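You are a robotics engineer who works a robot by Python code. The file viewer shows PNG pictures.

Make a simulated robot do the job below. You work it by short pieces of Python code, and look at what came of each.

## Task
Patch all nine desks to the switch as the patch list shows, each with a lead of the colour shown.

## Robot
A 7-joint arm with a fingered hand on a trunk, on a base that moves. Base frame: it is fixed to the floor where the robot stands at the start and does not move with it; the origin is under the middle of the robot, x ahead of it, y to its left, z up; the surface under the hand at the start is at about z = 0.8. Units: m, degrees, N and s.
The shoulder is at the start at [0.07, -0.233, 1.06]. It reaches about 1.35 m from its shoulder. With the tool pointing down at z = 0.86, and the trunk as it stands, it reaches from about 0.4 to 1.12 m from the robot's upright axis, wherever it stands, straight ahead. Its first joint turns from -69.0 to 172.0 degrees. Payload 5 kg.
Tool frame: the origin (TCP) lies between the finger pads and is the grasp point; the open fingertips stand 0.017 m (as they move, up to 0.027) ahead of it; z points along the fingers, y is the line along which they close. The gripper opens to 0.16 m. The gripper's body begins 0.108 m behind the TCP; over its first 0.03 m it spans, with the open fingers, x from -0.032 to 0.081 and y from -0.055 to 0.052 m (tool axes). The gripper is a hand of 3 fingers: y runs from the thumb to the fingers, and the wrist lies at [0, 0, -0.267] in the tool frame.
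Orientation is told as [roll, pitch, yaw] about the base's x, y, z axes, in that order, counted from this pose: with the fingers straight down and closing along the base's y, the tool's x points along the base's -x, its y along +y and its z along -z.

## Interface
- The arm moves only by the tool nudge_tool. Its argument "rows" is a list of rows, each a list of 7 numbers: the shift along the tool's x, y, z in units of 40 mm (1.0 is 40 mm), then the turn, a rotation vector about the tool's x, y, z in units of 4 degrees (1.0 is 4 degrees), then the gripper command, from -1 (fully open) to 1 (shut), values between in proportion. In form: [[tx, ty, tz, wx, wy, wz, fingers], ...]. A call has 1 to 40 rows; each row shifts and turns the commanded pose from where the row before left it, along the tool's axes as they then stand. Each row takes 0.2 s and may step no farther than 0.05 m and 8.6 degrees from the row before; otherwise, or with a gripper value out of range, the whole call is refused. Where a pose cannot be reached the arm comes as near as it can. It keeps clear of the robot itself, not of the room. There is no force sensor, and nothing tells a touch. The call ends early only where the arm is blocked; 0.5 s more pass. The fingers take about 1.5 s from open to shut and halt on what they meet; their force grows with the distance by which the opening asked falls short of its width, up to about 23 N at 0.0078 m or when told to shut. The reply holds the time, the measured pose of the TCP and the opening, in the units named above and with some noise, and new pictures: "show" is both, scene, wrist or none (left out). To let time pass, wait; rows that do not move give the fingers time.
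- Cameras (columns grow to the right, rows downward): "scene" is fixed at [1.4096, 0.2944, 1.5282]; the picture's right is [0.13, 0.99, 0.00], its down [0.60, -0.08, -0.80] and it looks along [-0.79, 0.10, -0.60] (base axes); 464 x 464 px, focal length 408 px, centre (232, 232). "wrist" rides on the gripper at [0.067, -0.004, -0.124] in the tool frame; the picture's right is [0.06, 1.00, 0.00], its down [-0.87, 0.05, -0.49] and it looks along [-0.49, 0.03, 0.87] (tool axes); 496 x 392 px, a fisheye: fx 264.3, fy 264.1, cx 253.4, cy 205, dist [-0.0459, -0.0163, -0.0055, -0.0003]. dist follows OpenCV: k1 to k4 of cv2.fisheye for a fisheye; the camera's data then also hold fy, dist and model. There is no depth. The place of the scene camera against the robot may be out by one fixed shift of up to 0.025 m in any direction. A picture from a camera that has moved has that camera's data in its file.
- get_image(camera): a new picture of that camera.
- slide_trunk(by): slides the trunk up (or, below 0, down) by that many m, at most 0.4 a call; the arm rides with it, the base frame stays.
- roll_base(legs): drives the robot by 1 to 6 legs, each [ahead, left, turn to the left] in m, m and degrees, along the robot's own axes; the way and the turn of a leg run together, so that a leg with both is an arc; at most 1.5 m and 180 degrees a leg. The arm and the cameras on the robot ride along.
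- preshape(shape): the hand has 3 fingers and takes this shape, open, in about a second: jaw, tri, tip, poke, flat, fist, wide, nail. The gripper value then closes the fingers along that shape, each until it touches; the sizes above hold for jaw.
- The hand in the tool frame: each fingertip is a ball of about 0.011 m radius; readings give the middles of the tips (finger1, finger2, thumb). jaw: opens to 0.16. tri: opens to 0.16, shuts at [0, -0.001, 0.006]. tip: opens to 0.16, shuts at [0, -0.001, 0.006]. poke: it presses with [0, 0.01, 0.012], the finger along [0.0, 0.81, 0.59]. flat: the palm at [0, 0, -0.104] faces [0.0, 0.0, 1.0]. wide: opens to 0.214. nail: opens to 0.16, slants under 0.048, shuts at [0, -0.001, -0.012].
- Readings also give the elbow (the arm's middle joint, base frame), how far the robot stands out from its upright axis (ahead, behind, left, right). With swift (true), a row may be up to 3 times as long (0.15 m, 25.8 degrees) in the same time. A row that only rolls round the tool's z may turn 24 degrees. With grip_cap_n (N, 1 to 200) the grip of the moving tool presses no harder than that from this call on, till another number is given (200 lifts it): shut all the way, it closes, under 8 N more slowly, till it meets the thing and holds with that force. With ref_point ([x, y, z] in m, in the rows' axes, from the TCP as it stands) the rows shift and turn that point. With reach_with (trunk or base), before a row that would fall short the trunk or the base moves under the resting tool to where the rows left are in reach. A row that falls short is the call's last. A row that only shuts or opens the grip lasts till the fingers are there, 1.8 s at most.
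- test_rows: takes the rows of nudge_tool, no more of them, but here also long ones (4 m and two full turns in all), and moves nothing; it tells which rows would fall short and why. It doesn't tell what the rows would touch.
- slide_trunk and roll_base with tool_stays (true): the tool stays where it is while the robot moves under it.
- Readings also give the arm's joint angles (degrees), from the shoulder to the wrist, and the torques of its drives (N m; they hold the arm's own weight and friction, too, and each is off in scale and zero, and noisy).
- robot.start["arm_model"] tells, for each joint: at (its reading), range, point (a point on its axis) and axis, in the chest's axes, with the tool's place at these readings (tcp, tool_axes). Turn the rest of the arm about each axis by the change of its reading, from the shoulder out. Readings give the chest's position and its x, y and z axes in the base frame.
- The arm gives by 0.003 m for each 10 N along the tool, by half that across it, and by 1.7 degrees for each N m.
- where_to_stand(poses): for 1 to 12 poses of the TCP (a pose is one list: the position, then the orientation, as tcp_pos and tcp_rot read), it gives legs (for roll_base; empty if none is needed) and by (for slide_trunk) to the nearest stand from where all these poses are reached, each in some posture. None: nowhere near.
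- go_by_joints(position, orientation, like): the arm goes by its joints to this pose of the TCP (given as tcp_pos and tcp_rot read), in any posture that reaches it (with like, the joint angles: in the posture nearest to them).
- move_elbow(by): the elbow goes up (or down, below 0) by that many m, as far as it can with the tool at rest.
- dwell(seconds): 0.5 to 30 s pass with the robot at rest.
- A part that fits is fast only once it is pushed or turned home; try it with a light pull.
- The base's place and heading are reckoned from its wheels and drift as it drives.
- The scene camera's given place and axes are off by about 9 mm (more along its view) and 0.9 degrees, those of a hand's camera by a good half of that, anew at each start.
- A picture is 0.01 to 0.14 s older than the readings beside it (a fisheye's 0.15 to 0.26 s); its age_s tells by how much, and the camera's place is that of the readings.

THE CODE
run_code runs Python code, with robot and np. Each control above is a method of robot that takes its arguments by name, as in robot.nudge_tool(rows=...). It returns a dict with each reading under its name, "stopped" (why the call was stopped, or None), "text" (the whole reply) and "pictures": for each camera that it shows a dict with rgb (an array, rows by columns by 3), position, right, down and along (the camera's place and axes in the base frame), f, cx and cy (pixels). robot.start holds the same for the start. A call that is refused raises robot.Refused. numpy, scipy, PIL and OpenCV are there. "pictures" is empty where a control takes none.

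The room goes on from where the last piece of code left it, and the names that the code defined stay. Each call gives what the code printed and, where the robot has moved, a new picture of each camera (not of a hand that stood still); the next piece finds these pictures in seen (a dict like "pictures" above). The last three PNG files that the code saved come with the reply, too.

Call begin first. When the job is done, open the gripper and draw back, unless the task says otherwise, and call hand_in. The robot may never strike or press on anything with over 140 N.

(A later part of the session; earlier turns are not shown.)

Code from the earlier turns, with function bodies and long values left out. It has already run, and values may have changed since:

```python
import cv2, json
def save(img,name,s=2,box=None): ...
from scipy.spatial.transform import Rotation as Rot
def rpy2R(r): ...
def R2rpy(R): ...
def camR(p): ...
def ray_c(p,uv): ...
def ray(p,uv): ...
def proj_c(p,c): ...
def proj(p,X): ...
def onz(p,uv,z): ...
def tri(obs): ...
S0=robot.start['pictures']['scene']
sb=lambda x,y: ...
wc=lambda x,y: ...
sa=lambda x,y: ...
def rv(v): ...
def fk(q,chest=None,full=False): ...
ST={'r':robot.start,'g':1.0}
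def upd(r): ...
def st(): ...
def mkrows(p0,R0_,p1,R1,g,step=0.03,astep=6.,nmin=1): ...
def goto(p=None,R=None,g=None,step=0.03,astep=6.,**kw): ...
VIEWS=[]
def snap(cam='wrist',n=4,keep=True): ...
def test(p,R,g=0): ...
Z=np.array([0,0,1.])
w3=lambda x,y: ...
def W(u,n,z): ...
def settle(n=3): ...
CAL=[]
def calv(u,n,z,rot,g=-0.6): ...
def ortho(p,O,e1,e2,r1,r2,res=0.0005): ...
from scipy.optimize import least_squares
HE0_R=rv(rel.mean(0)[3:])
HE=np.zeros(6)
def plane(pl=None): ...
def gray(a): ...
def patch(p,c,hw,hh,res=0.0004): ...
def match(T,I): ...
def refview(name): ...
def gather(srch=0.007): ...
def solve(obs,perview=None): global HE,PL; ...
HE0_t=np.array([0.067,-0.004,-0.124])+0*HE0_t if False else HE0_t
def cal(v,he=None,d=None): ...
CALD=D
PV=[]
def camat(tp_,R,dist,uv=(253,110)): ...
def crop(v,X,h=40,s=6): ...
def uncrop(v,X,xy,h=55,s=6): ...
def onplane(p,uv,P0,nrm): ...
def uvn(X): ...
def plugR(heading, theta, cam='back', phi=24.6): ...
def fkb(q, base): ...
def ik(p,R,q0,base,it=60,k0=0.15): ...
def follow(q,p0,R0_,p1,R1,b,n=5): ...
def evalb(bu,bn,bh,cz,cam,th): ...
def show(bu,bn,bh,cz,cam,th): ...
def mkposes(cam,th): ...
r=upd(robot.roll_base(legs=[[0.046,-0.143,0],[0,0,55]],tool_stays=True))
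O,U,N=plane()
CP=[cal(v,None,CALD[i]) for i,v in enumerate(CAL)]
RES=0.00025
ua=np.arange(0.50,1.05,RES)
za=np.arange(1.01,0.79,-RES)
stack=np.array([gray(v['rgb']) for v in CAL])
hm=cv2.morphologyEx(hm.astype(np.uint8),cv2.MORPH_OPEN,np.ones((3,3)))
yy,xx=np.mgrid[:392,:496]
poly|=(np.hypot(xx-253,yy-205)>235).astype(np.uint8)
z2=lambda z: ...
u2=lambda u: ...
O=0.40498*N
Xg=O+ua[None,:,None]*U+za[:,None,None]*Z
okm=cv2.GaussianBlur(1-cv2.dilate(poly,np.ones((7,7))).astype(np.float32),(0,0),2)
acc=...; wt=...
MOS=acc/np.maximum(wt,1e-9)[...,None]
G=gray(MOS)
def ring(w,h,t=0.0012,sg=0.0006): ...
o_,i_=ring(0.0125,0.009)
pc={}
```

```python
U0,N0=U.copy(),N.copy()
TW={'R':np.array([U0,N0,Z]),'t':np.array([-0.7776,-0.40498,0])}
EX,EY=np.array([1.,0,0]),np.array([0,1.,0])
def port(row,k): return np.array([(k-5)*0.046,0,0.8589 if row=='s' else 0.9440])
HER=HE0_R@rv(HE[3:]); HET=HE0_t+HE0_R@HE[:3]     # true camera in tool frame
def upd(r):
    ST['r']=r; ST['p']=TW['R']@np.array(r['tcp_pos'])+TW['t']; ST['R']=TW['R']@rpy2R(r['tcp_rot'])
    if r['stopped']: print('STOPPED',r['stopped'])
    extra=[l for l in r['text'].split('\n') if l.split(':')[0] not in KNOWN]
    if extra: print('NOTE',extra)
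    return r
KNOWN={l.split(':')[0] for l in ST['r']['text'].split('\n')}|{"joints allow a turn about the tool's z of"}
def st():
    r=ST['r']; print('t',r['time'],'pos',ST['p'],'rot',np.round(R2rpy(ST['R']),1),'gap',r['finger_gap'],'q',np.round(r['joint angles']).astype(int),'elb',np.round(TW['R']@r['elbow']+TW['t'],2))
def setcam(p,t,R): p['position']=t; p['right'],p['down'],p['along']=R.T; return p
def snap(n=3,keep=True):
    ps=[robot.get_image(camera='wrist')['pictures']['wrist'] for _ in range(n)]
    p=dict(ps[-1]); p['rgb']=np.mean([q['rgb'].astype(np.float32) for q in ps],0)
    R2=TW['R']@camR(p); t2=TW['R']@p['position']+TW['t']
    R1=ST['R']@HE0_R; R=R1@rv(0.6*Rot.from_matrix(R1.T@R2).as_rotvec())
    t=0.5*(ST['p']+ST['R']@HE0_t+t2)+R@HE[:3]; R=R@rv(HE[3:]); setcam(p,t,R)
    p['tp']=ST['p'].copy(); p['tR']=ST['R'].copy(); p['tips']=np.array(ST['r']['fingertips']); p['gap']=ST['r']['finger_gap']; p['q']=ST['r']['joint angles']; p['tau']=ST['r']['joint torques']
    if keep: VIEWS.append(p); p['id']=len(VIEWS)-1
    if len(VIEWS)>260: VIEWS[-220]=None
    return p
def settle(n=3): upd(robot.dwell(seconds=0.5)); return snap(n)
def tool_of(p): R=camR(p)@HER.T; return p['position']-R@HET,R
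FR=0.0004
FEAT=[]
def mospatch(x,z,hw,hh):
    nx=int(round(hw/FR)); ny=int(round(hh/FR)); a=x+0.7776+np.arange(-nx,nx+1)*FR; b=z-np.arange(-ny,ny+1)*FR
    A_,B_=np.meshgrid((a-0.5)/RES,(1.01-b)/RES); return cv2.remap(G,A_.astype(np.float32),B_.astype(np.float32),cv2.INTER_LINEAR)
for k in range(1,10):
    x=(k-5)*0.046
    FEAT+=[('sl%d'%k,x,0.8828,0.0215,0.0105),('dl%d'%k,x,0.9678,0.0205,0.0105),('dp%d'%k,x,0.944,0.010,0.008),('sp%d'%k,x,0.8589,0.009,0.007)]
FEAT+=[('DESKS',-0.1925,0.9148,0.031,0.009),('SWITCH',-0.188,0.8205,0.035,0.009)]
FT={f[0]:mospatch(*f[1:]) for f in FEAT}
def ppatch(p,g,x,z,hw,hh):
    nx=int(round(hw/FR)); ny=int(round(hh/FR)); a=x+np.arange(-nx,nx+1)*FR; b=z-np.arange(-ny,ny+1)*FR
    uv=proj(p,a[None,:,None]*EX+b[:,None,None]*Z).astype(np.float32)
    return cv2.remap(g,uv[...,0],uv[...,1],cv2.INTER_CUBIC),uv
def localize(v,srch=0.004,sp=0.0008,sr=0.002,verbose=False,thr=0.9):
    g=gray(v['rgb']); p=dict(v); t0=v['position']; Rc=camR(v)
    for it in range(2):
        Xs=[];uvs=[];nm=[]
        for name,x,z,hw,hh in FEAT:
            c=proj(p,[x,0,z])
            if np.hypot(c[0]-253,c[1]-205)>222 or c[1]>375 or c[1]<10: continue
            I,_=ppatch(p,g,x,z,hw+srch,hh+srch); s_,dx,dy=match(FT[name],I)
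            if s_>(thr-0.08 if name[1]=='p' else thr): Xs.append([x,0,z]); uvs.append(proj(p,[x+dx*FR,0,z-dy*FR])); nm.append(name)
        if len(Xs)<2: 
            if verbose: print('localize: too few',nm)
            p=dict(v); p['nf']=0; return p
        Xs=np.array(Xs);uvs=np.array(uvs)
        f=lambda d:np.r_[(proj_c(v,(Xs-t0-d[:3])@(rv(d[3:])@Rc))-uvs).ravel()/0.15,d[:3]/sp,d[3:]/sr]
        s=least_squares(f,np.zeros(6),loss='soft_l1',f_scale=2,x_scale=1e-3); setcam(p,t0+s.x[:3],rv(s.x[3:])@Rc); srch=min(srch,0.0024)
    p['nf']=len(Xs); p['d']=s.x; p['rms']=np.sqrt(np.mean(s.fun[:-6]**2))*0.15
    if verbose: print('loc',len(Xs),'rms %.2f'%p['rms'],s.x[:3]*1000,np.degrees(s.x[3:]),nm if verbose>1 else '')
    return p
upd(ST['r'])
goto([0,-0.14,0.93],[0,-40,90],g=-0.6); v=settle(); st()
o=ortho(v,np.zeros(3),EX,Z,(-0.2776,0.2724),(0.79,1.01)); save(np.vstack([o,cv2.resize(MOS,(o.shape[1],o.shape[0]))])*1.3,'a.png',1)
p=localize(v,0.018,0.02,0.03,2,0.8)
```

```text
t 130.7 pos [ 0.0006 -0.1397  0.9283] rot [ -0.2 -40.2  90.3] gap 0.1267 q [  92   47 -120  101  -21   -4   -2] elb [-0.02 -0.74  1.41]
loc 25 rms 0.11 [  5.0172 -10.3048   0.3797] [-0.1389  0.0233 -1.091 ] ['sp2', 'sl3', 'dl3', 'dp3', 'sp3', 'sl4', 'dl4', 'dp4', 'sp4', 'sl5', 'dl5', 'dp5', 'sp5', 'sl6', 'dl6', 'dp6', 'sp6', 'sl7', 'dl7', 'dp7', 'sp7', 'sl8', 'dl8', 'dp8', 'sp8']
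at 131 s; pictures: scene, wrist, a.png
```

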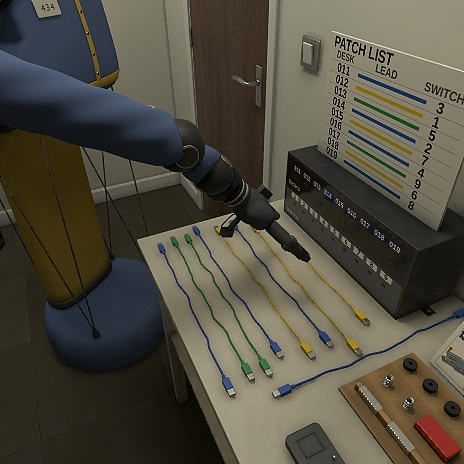

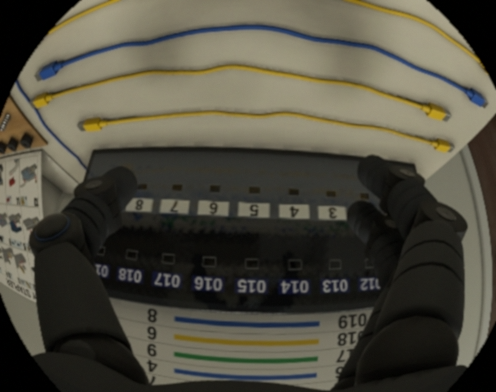

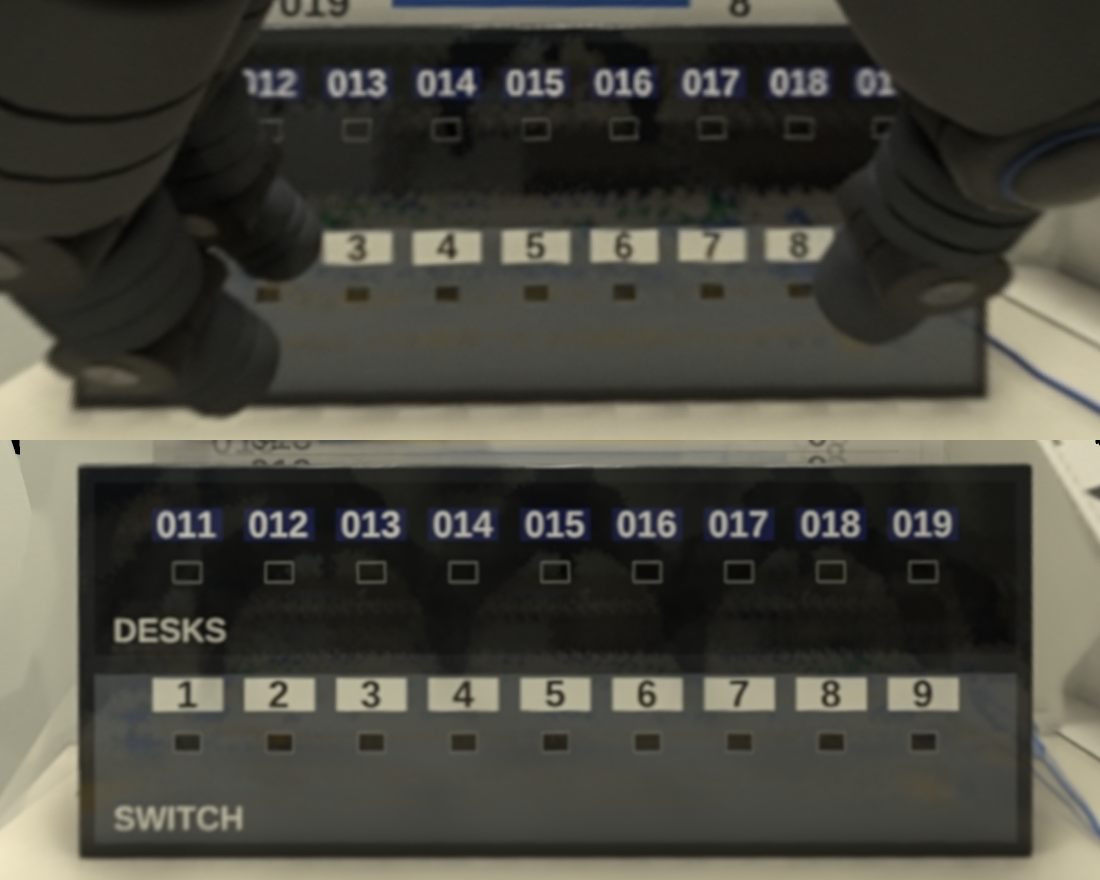

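```python
def register(pairs,yawonly=True):
    A=np.array([a['position'] for a,b in pairs]);B=np.array([b['position'] for a,b in pairs])
    w=np.mean([Rot.from_matrix(camR(b)@camR(a).T).as_rotvec() for a,b in pairs],0)
    if yawonly: w=w*Z
    Rr=rv(w); t=(B-A@Rr.T).mean(0); print('reg',np.degrees(w),(B-A).mean(0)*1000,'res',np.round((B-A@Rr.T-t)*1000,1).tolist())
    TW['R']=Rr@TW['R']; TW['t']=Rr@TW['t']+t; upd(ST['r'])
register([(v,p)])
prs=[]
for x,z in((-0.14,0.9),(-0.05,0.94),(0.05,0.9),(0.15,0.93),(0.1,0.9)):
    goto([x,-0.08,z],[0,-40,90]); v=settle(); prs.append((v,localize(v,0.005,0.003,0.005,1)))
register(prs)
SC=dict(S0); setcam(SC,np.array([U0,N0,Z])@S0['position']+[-0.7776,-0.40498,0],np.array([U0,N0,Z])@camR(S0))
Rs=camR(SC); Rv=np.c_[Rs[:,2],np.cross(Rs[:,1],Rs[:,2]),Rs[:,1]]; pv=SC['position']+0.2*Rs[:,2]; print(pv,R2rpy(Rv))
goto([0.1,-0.3,1.1],[0,-30,60],g=0.8); st()
test(pv,Rv)
```

```text
reg [-0.     0.    -1.091] [  5.0172 -10.3048   0.3797] res [[0.0, 0.0, 0.0]]
loc 20 rms 0.11 [ 0.1467 -1.8745 -1.1879] [0.0581 0.0669 0.1812] 
loc 25 rms 0.07 [ 0.0512 -1.7545 -0.9335] [0.0035 0.0032 0.2048] 
loc 20 rms 0.09 [ 1.2076 -0.1088 -1.1091] [-0.0288 -0.0539  0.1055] 
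loc 17 rms 0.06 [ 0.2089 -0.4578 -0.2024] [-0.0174 -0.0356  0.1353] 
loc 20 rms 0.10 [ 0.7971  0.0271 -0.4744] [-0.0284 -0.0215  0.1188] 
reg [-0.     -0.      0.1491] [ 0.4823 -0.8337 -0.7815] res [[-0.3, -0.6, -0.4], [-0.4, -0.7, -0.2], [0.7, 0.7, -0.3], [-0.3, 0.0, 0.6], [0.3, 0.7, 0.3]]
[ 0.5095 -0.4917  1.408 ] [  0.0006 -36.9331 -25.2608]
t 142.5 pos [ 0.0984 -0.3021  1.0989] rot [  0.5 -30.4  59.9] gap 0.0159 q [ 116   57 -123  110  -48   -6   28] elb [-0.06 -0.87  1.52]
every row is in reach
fingertips at the last pose, as now bent (base frame): [[1.236, 0.349, 1.396], [1.259, 0.347, 1.414], [1.243, 0.318, 1.407]]
at 142 s; pictures: scene, wrist
```

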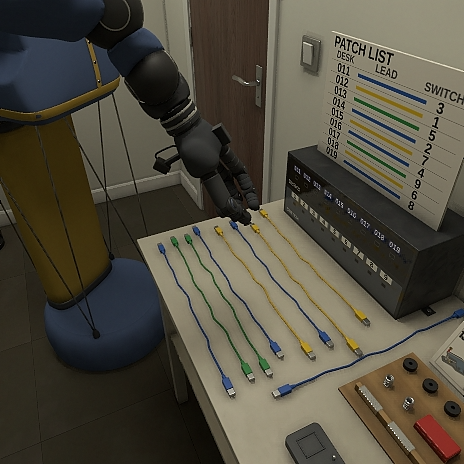

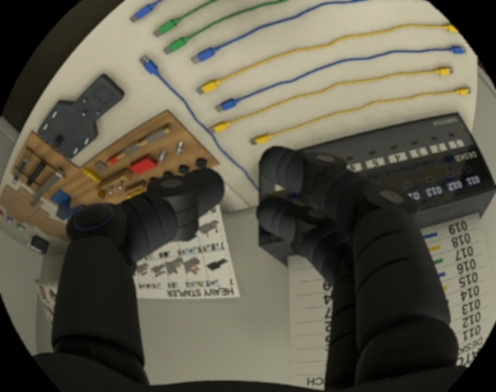

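```python
def ssnap(n=4):
    p=dict(SC); p['rgb']=np.mean([robot.get_image(camera='scene')['pictures']['scene']['rgb'].astype(np.float32) for _ in range(n)],0); return p
pv=SC['position']+0.18*ray(SC,(250,310))[0]
goto([0.35,-0.42,1.3],Rv,g=0.8); goto(pv,Rv); upd(robot.dwell(seconds=0.5)); st()
s1=ssnap(); t1=(ST['p'].copy(),ST['R'].copy(),np.array(ST['r']['fingertips'])); print(t1[2],ST['r']['finger_gap'])
upd(robot.preshape(shape='nail')); goto(g=0.8); upd(robot.dwell(seconds=0.5))
s2=ssnap(); t2=(ST['p'].copy(),ST['R'].copy(),np.array(ST['r']['fingertips'])); print(t2[2],ST['r']['finger_gap'])
gam=lambda a,g=0.55:(255*(a/255)**g)
save(gam(s1['rgb']),'a.png',3); save(gam(s2['rgb']),'b.png',3)
```

```text
off by [0.2957 3.7586 2.1983] [-0.505   0.0526 -0.1172]
NOTE ['out of reach, approached as far as the arm can: row 8 (row 8: joint 3 at its end (1 is at the shoulder); short by 0.024 m and 0.0 degrees)']
off by [-12.9694   7.2606 -10.6907] [ 0.027   0.2451 -0.2159]
t 149.5 pos [ 0.5346 -0.4935  1.3856] rot [ -0.2 -36.8 -25.3] gap 0.0165 q [ 110   20 -146   11  -74   22   56] elb [-0.07 -0.52  1.55]
[[ 0.015   0.0177  0.0071]
 [-0.015   0.0183  0.0057]
 [ 0.0001 -0.02    0.003 ]] 0.0165
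[[ 0.0145  0.0189 -0.0124]
 [-0.0148  0.0193 -0.0123]
 [ 0.0006 -0.0202 -0.0128]] 0.0161
at 154 s; pictures: scene, wrist, a.png, b.png
```

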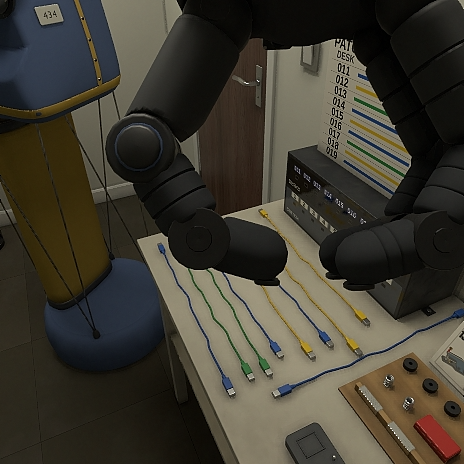

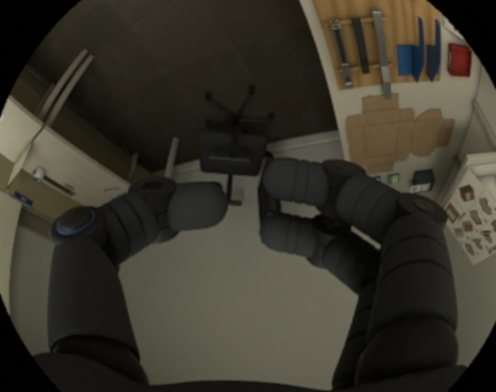

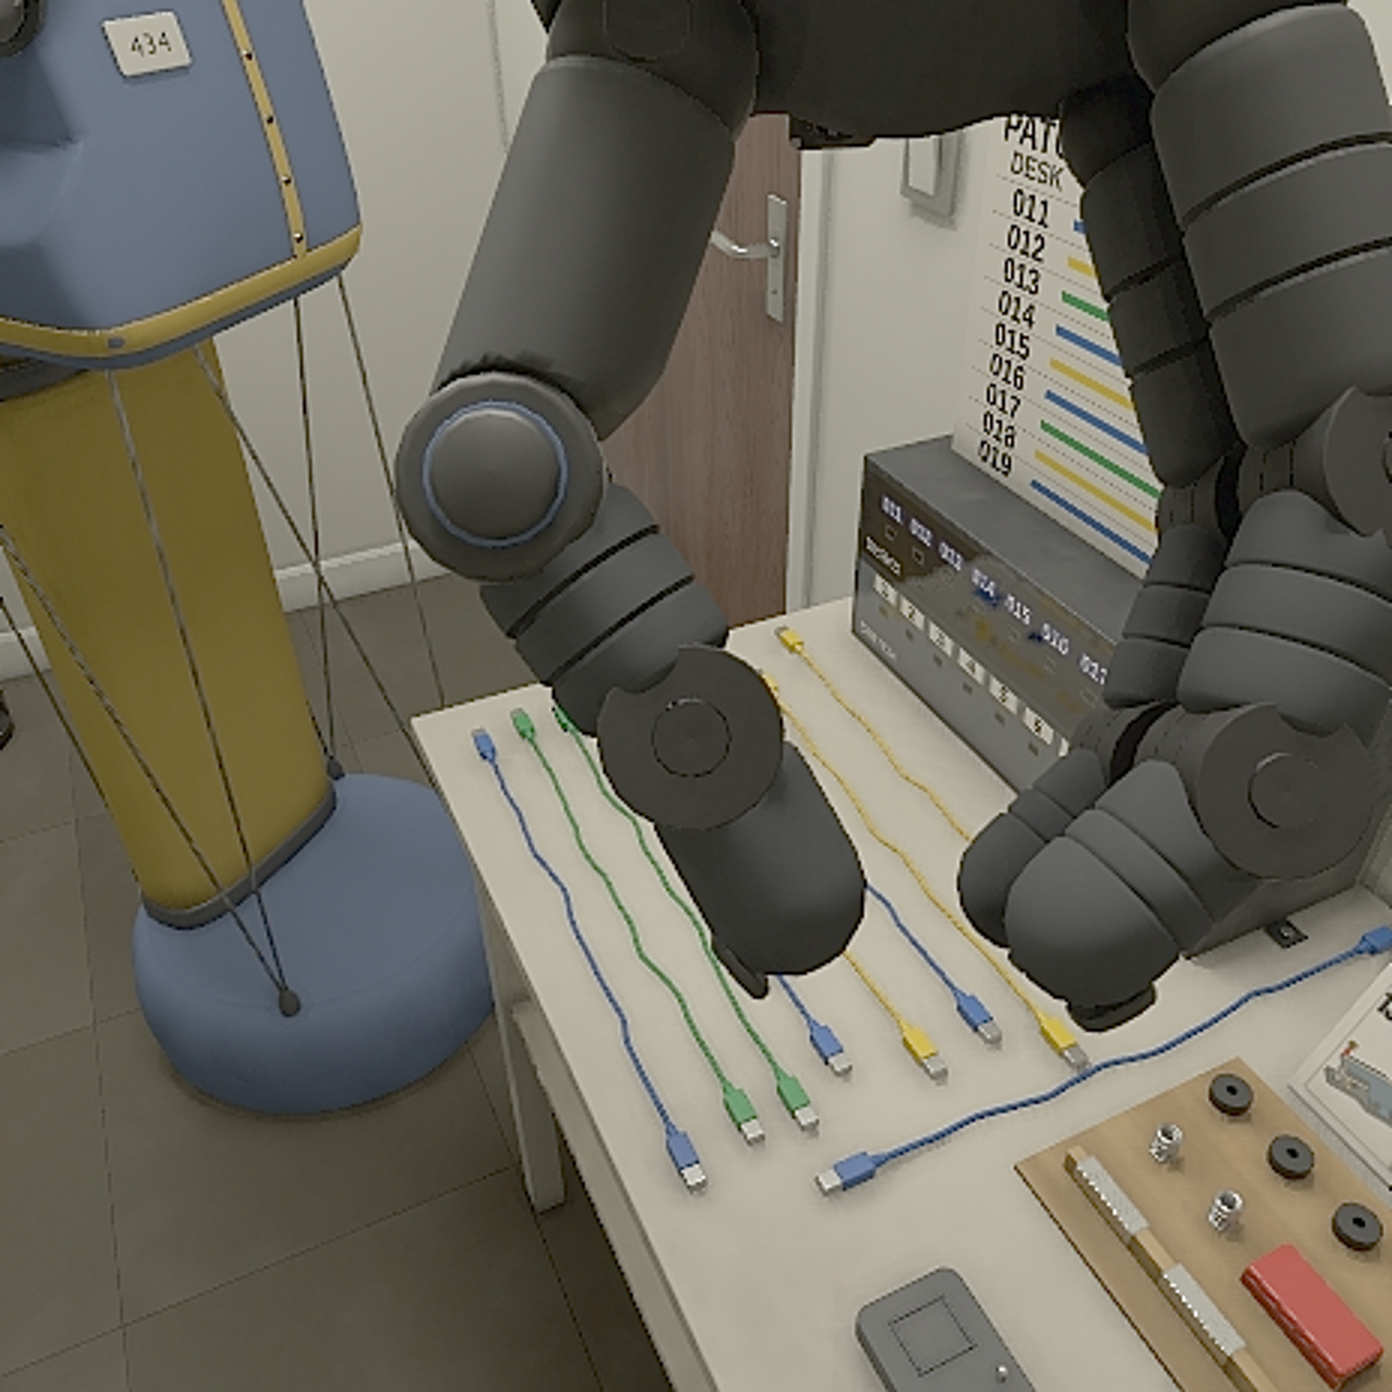

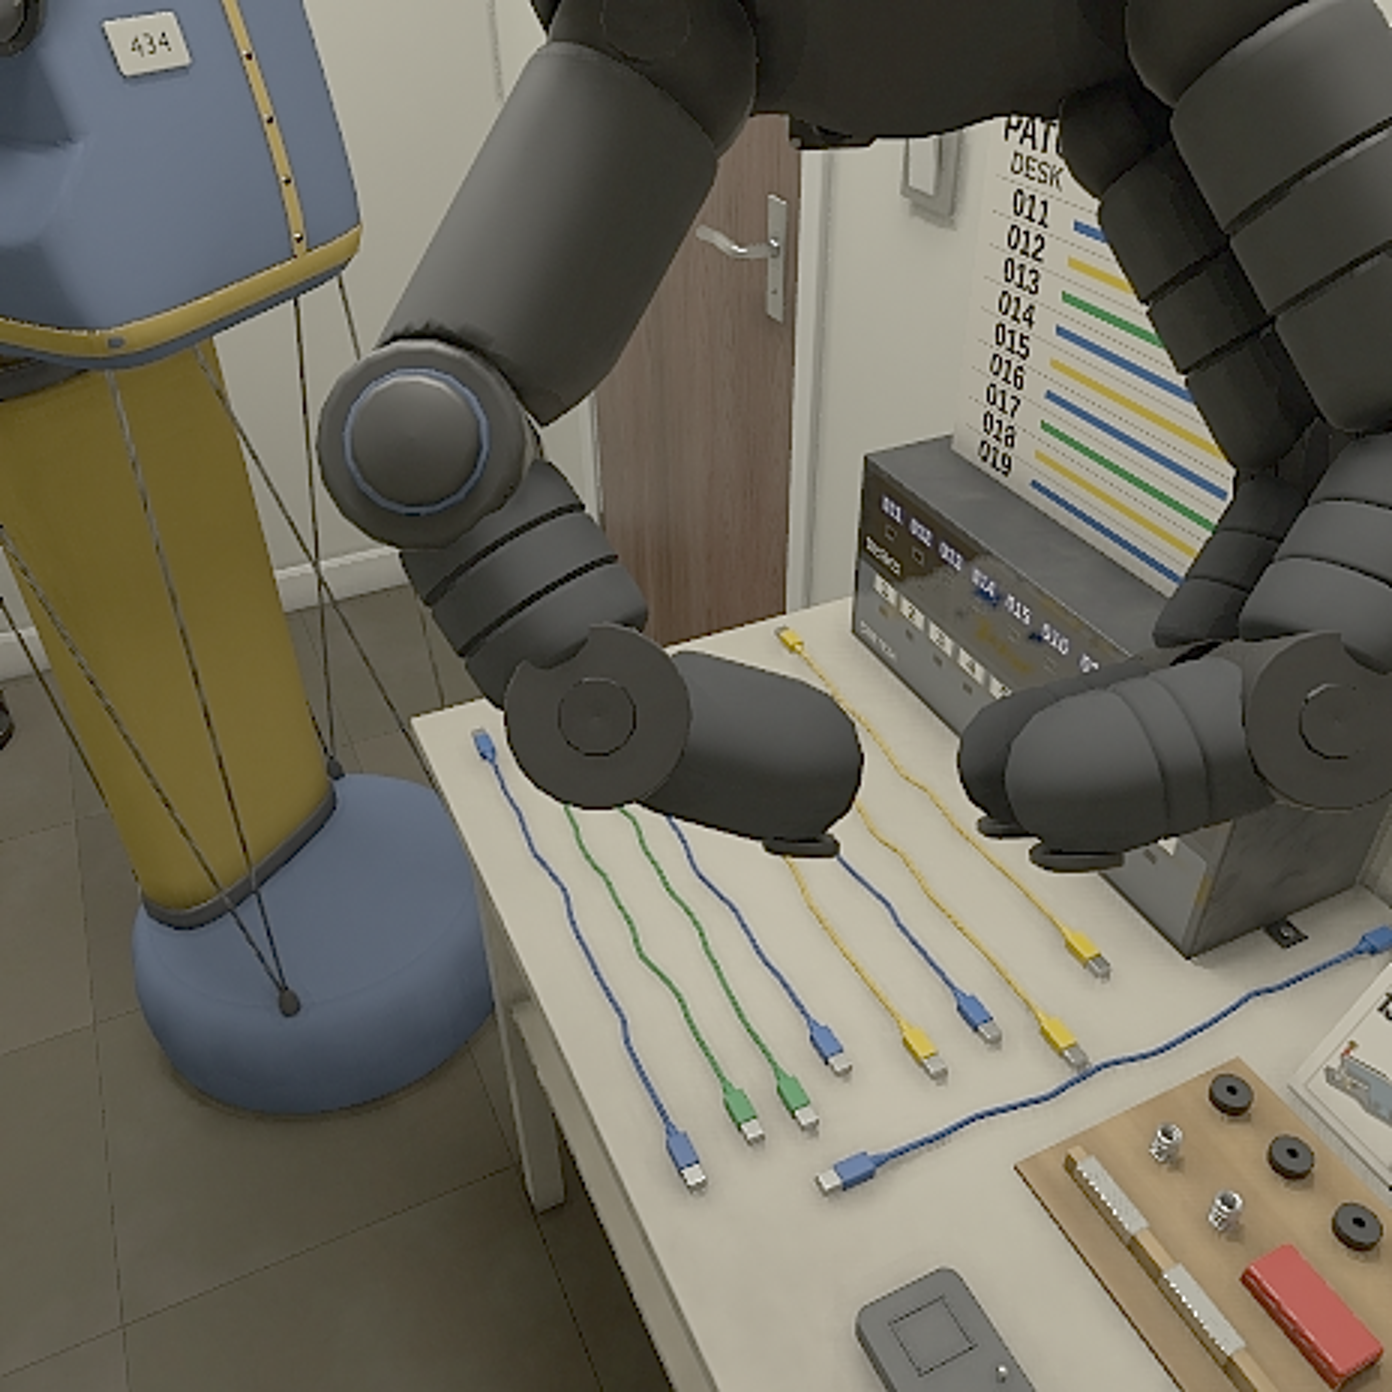

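```python
upd(robot.preshape(shape='jaw')); goto(g=0.7)
pv2=ST['p']+np.array([-0.01,0.0,0.0])
ims=[]
for a in (45,90):
    goto(pv2,t1[1]@rv([0,0,np.radians(-a)])); upd(robot.dwell(seconds=0.5)); st(); s=ssnap(); ims.append(gam(s['rgb'])[150:400,120:440])
save(np.hstack(ims),'a.png',3)
```

```text
off by [-4.6783 -0.5724  0.2   ] [-0.1063 -0.0125  0.2115]
t 161.0 pos [ 0.5205 -0.4935  1.3859] rot [-28.1 -25.   26.1] gap 0.0235 q [ 116   26 -135   27  -76    7   15] elb [-0.07 -0.58  1.6 ]
t 164.4 pos [ 0.5228 -0.4953  1.3832] rot [-36.7   0.1  64.5] gap 0.0235 q [ 115   26 -137   26  -76   10  -29] elb [-0.07 -0.58  1.6 ]
at 164 s; pictures: scene, wrist, a.png
```

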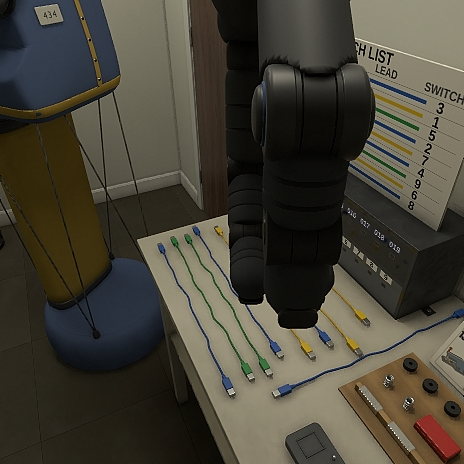

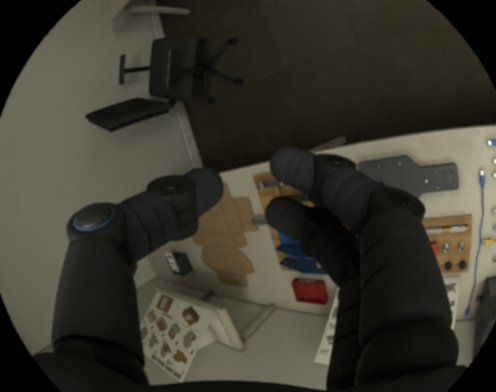

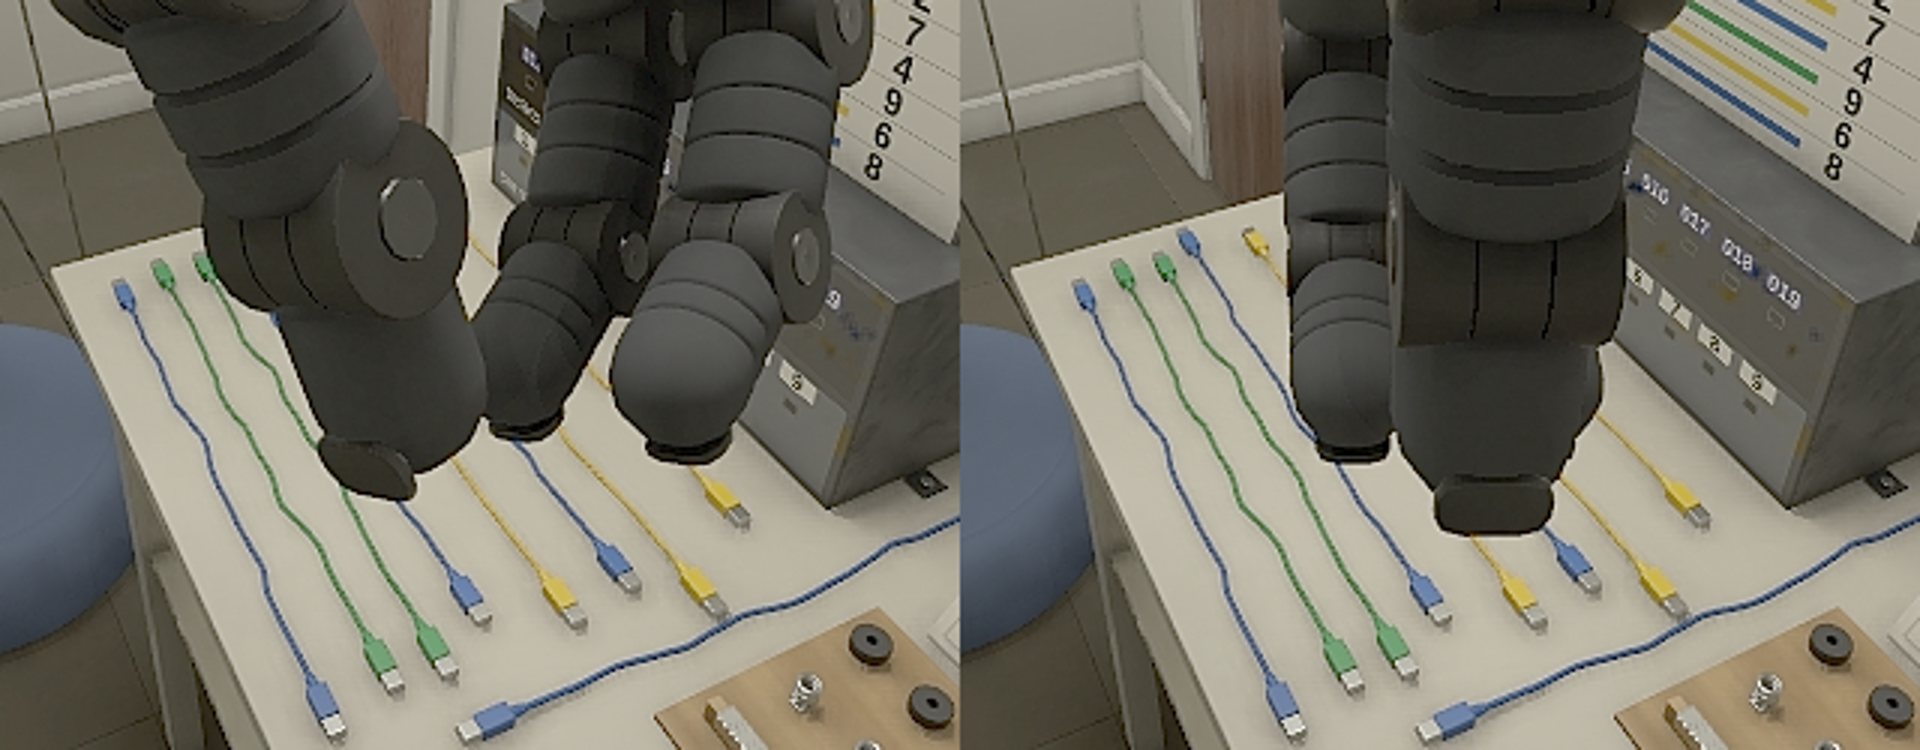

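```python
from scipy.special import ndtr
from scipy.spatial import ConvexHull
TZ=0.8018
DIM=dict(L=0.023,W=0.0137,H=0.010,nl=0.012,nw=0.0117,nh=0.008,rl=0.0105,r0=0.004,r1=0.0028)
def boxfaces(x0,x1,w0,h0,w1=None,h1=None):
    w1=w0 if w1 is None else w1; h1=h0 if h1 is None else h1
    a=[(x0,sy*w0/2,sz*h0/2) for sy,sz in((1,1),(-1,1),(-1,-1),(1,-1))]; b=[(x1,sy*w1/2,sz*h1/2) for sy,sz in((1,1),(-1,1),(-1,-1),(1,-1))]
    F=[a,b]+[[a[i],a[(i+1)%4],b[(i+1)%4],b[i]] for i in range(4)]; out=[]; c=np.mean(a+b,0)
    for f in F:
        f=np.array(f); n=np.cross(f[1]-f[0],f[2]-f[1]); n/=np.linalg.norm(n); n*=np.sign(n@(f.mean(0)-c)); out.append((f,n))
    return out
def model(D=None):
    D=DIM if D is None else D; L=D['L']/2; an=np.arange(12)*np.pi/6
    rel=np.r_[np.c_[np.full(12,-L),D['r0']*np.cos(an),D['r0']*np.sin(an)],np.c_[np.full(12,-L-D['rl']),D['r1']*np.cos(an),D['r1']*np.sin(an)]]
    return dict(body=boxfaces(-L,L,D['W'],D['H']),nose=boxfaces(L,L+D['nl']-0.0035,D['nw'],D['nh'])[2:],tip=boxfaces(L+D['nl']-0.0035,L+D['nl'],D['nw'],D['nh'],D['nw']-0.002,D['nh']-0.002)[1:],rel=rel)
MD=model()
def softpoly(P,xx,yy,sg):
    e=np.roll(P,-1,0)-P; s=np.sign(np.sum(P[:,0]*np.roll(P[:,1],-1)-P[:,1]*np.roll(P[:,0],-1))); ln=np.linalg.norm(e,axis=1)+1e-9
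    d=s*(e[:,0,None]*(yy[None]-P[:,1,None])-e[:,1,None]*(xx[None]-P[:,0,None]))/ln[:,None]
    if len(P)==4:
        c=ndtr(d/sg); return np.clip(c[0]+c[2]-1,0,1)*np.clip(c[1]+c[3]-1,0,1)
    return ndtr(d.min(0)/sg)
def layers(p,t,R,xx,yy,sg=1.0,M=None):
    M=MD if M is None else M; cl=(p['position']-t)@R; parts={}; Rc=camR(p)
    pj=lambda f:proj_c(p,(f@R.T+t-p['position'])@Rc)
    for k in('body','nose','tip'):
        parts[k]=[(softpoly(pj(f),xx,yy,sg) if n@(cl-f[0])>0 else np.zeros(len(xx))) for f,n in M[k]]
    P=pj(M['rel']); parts['rel']=[softpoly(P[ConvexHull(P).vertices],xx,yy,sg)]
    L=DIM['L']/2; parts['nose']=parts['nose']+parts.pop('tip')
    order=['rel','body','nose'] if cl[0]<-L else(['nose','body','rel'] if cl[0]>L else['body','rel','nose'])
    free=np.ones(len(xx)); out={}
    for k in order:
        a=np.array(parts[k]); out[k]=a*free; free=free*np.clip(1-a.sum(0),0,1)
    return out,free
COL={'Y':np.array([190,155,25.]),'B':np.array([40,75,150.]),'G':np.array([40,125,50.])}
BG=np.array([178,172,146.])
def chroma(rgb,col):
    b=BG/np.linalg.norm(BG); c=COL[col]-b*(COL[col]@b); return rgb@c/(c@c)
def Rh(h): return rv([0,0,np.radians(h)])
def draw(p,t,R,h=45,s=7,g=0.75,M=None,center=None):
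    M=MD if M is None else M
    c=proj(p,t if center is None else center); A=np.array([[s,0,-(c[0]-h)*s],[0,s,-(c[1]-h)*s]],np.float32)
    im=np.ascontiguousarray(gam(cv2.warpAffine(p['rgb'].astype(np.float32),A,(2*h*s,2*h*s),flags=cv2.INTER_CUBIC).clip(0,255),g).astype(np.uint8))
    if R is None: return im
    cl=(p['position']-t)@R
    for k in('body','nose','tip'):
        for f,n in M[k]:
            if n@(cl-f[0])>0: cv2.polylines(im,[np.round((proj(p,f@R.T+t)-c+h)*s*16).astype(np.int32)],True,(255,0,0) if k=='body' else(255,0,255),1,cv2.LINE_AA,4)
    P=proj(p,M['rel']@R.T+t); cv2.polylines(im,[np.round((P[ConvexHull(P).vertices]-c+h)*s*16).astype(np.int32)],True,(0,255,255),1,cv2.LINE_AA,4)
    return im
def roi(p,t,R,m=0.006,x0=-0.021,x1=0.017):
    C=np.array([(x,y,z) for x in(x0,x1) for y in(-0.007-m,0.007+m) for z in(-0.005-m/2,0.005+m/2)]); P=proj(p,C@R.T+t)
    mk=np.zeros(p['rgb'].shape[:2],np.uint8); cv2.fillConvexPoly(mk,np.round(P[ConvexHull(P).vertices]).astype(np.int32),1); return mk>0
def darkmask(p,dil=2):
    a=p['rgb']; sat=(a.max(2)-a.min(2)); m=((a.max(2)<72)&(sat<14)).astype(np.uint8)
    m=cv2.morphologyEx(m,cv2.MORPH_OPEN,np.ones((5,5))); return cv2.dilate(m,cv2.getStructuringElement(cv2.MORPH_ELLIPSE,(2*dil+1,2*dil+1)))>0
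def fit_table(views,col,x,y,h,z=None,free=(0,1,5),rollpitch=(0,0),verbose=False):
    t=np.array([x,y,TZ+DIM['H']/2 if z is None else z]); R=Rh(h)@rv([0,np.radians(rollpitch[1]),0])@rv([np.radians(rollpitch[0]),0,0]); free=list(free)
    for sg,m in((2.5,0.009),(1.1,0.005),(1.1,0.004)):
        data=[]
        for p in views:
            yy,xx=np.nonzero(roi(p,t,R,m)&~darkmask(p)); data.append((p,xx.astype(float),yy.astype(float),cv2.GaussianBlur(chroma(p['rgb'],col).astype(np.float32),(0,0),np.sqrt(sg*sg-1.2+1e-3))[yy,xx]))
        def pose(d):
            e=np.zeros(6); e[free]=d; return t+e[:3]/1000,R@rv(np.radians(e[3:]))
        def f(d):
            tt,RR=pose(d); out=[]
            for p,xx,yy,b in data:
                Ls,fr=layers(p,tt,RR,xx,yy,sg); A=np.r_[Ls['body'],Ls['rel']].T; k=A.shape[1]
                lam=3 if sg>2 else 1
                c=np.linalg.solve(A.T@A+lam*np.eye(k),A.T@b+lam*0.7); out.append(A@c-b)
            return np.concatenate(out)
        s=least_squares(f,np.zeros(len(free)),diff_step=None,x_scale=1,max_nfev=25,loss='soft_l1',f_scale=0.15); t,R=pose(s.x)
    h=np.degrees(np.arctan2(R[1,0],R[0,0])); rms=np.sqrt(np.mean(s.fun**2))
    if verbose: print('plug',col,t,'h %.1f rms %.3f'%(h,rms),'rp',np.round(Rot.from_matrix(R).as_euler('xyz',degrees=True)[:2],1))
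    return t,R,h,rms
goto([0.35,-0.42,1.3],Rv,g=-0.3); goto([0.05,-0.3,1.05],[0,-15,60]); 
OV=[]
for x in(0.2,0,-0.2):
    goto([x,-0.16,0.93],[0,-10,90]); v=localize(settle(),verbose=1); OV.append(v); st()
def topview(p,xr=(-0.33,0.37),yr=(-0.45,0.03),z=None,res=0.0005): return ortho(p,Z*(TZ+0.005 if z is None else z),EX,EY,xr,yr,res)
save(topview(OV[0]),'a.png',1); save(topview(OV[2]),'b.png',1)
```

```text
off by [0.6856 3.6994 1.7983] [ 0.5999 -0.099  -0.1343]
loc 10 rms 0.06 [-0.4262  1.2356 -0.2318] [0.021  0.0646 0.0405] 
t 175.0 pos [ 0.2008 -0.1563  0.9314] rot [ -0.1 -10.6  89.9] gap 0.1027 q [  97   26 -126   62  -51   22  -10] elb [-0.04 -0.56  1.45]
loc 22 rms 0.08 [ 0.4107  0.2132 -0.2096] [ 0.118  -0.0346  0.0265] 
t 177.4 pos [-0.0019 -0.1619  0.9297] rot [ 0.3 -9.6 90.2] gap 0.1027 q [  99   32 -122   92  -53    5    8] elb [-0.03 -0.6   1.48]
loc 14 rms 0.09 [ 0.1448 -0.5714 -0.0218] [0.0164 0.0204 0.0034] 
t 179.7 pos [-0.1994 -0.1611  0.9291] rot [-0.1 -9.9 90.2] gap 0.1027 q [  99   28 -119  112  -56   -7   29] elb [-0.04 -0.57  1.47]
at 180 s; pictures: scene, wrist, a.png, b.png
```

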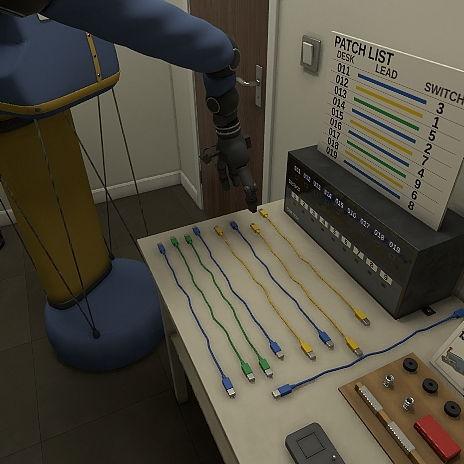

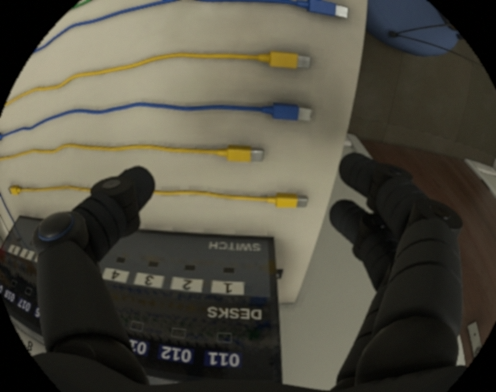

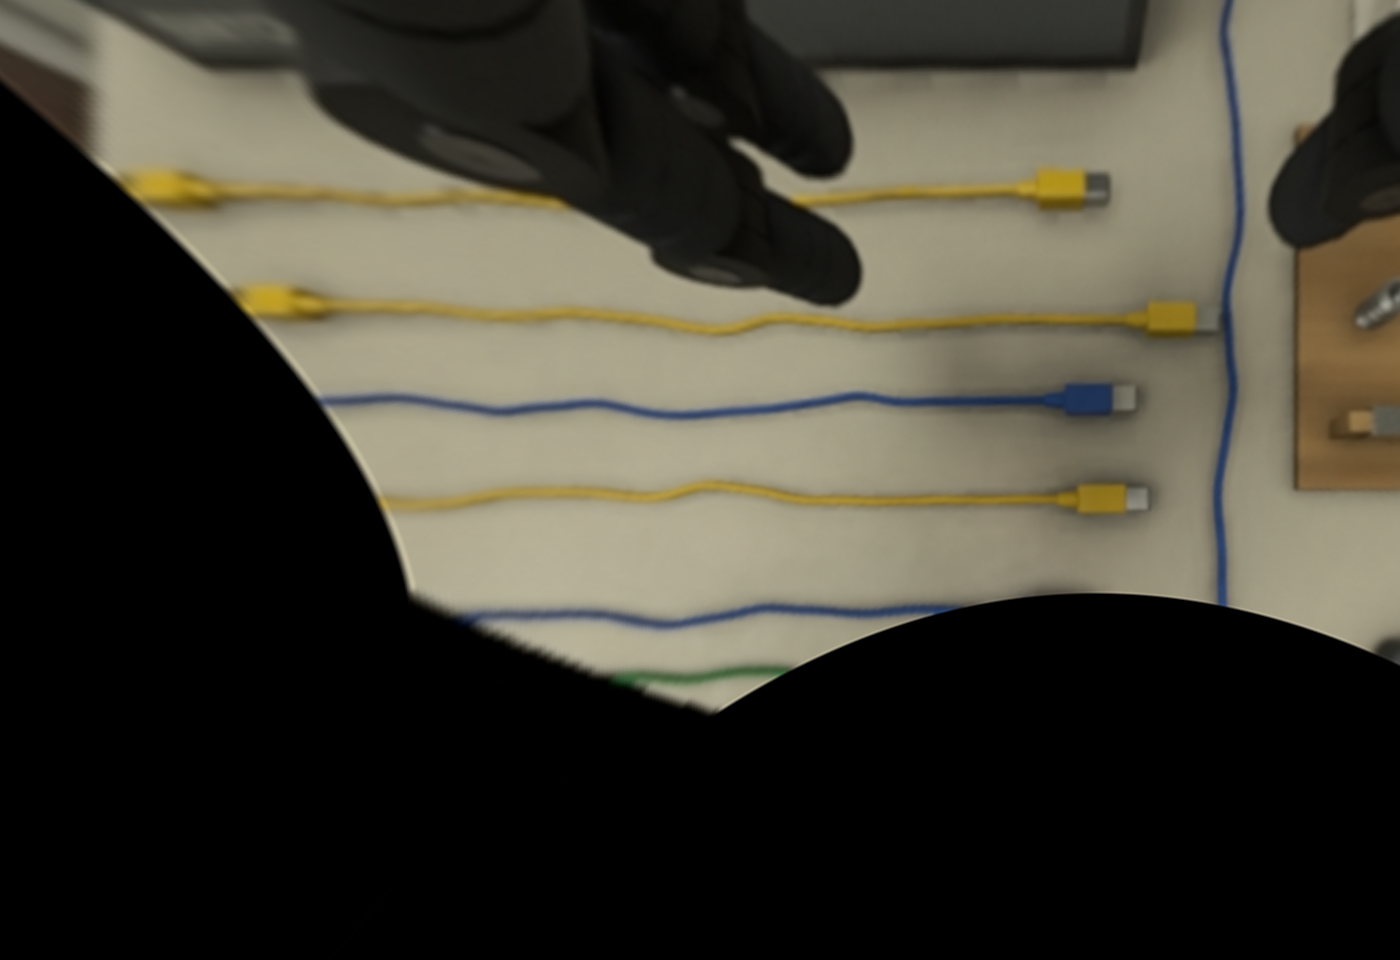

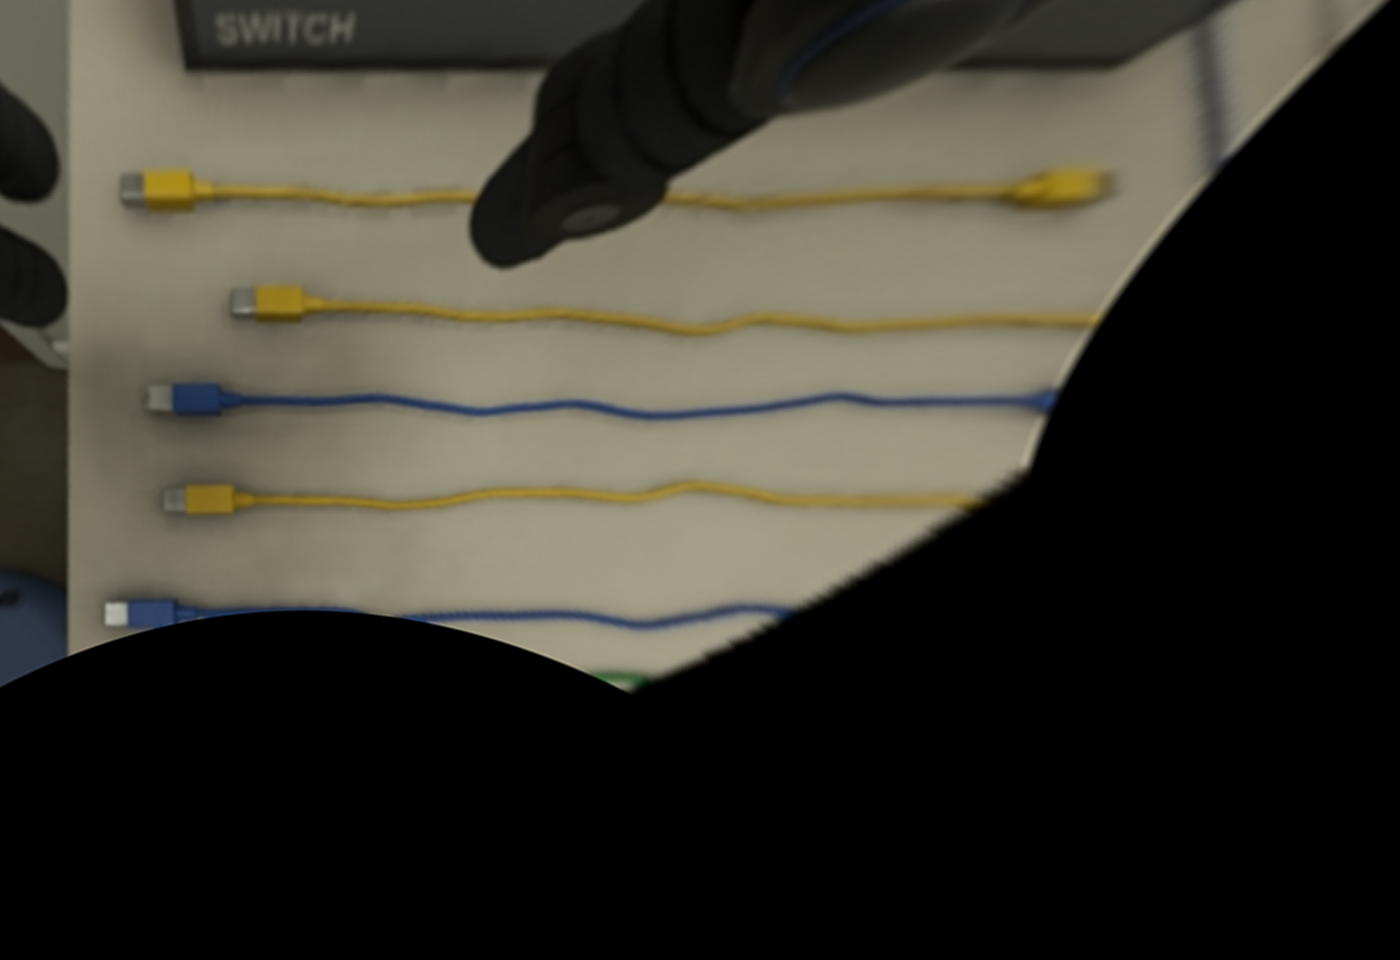

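```python
def old2new(p):
    q=dict(p); M=np.array([U0,N0,Z]); return setcam(q,M@p['position']+[-0.7776,-0.40498,0],M@camR(p))
VV=[localize(old2new(cal(v)),verbose=1) for v in PV]+[old2new(CP[i]) for i in(0,1,2,3,4)]+[OV[2]]
t,R,h,rms=fit_table(VV,'Y',-0.19,-0.121,180,free=(0,1,2,3,4,5),verbose=True)
data=[]
for p in VV:
    yy,xx=np.nonzero(roi(p,t,R,0.004)&~darkmask(p)); data.append((p,xx.astype(float),yy.astype(float),chroma(p['rgb'],'Y')[yy,xx]))
ks=['L','W','H','r0','r1','nw','nh']
def f(d):
    D=dict(DIM); D.update({k:DIM[k]+d[6+i]/1000 for i,k in enumerate(ks)}); M=model(D); out=[]
    for p,xx,yy,b in data:
        Ls,fr=layers(p,t+d[:3]/1000,R@rv(np.radians(d[3:6])),xx,yy,1.1+d[-1],M); A=np.r_[Ls['body'],Ls['rel']].T; k=A.shape[1]
        c=np.linalg.solve(A.T@A+0.3*np.eye(k),A.T@b+0.3*0.7); out.append(A@c-b)
    return np.r_[np.concatenate(out),d[6:13]*0.05]
s=least_squares(f,np.zeros(14),max_nfev=20); print(s.x,np.sqrt(np.mean(s.fun**2)))
D2=dict(DIM); D2.update({k:DIM[k]+s.x[6+i]/1000 for i,k in enumerate(ks)}); print(D2)
t2=t+s.x[:3]/1000; R2=R@rv(np.radians(s.x[3:6])); print(t2,Rot.from_matrix(R2).as_euler('xyz',degrees=True))
ims=[draw(p,t2,R2,55,5,M=model(D2)) for p in VV[:6]]
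save(np.vstack([np.hstack(ims[:3]),np.hstack(ims[3:])]),'a.png',1)
```

```text
loc 11 rms 0.10 [-0.0358 -0.7579 -0.7306] [-0.0113  0.1208  0.0277] 
loc 7 rms 0.12 [ 0.1647 -0.884  -0.3041] [ 0.0088 -0.0629 -0.0052] 
loc 8 rms 0.11 [ 0.2648 -0.1645 -1.2501] [ 0.0277 -0.042   0.0588] 
loc 8 rms 0.09 [ 0.6349 -0.0837 -0.3108] [ 0.0527 -0.0644  0.0531] 
plug Y [-0.1905 -0.1213  0.8052] h 179.2 rms 0.046 rp [-2.3  1. ]
[ 0.0681  0.2064 -0.1429  0.5111 -0.4978 -0.0944  0.6265 -0.4382 -0.1691  0.0374  0.0108  0.2753 -2.0107  0.4739] 0.03388636491092761
{'L': np.float64(0.02362647105279108), 'W': np.float64(0.01326183902007327), 'H': np.float64(0.009830912382585044), 'nl': 0.012, 'nw': np.float64(0.011975264625581544), 'nh': np.float64(0.005989297187848192), 'rl': 0.0105, 'r0': np.float64(0.0040374129816959465), 'r1': np.float64(0.00281075442847675)}
[-0.1905 -0.1211  0.8051] [ -1.7847   0.4643 179.1724]
at 180 s; pictures: a.png
```

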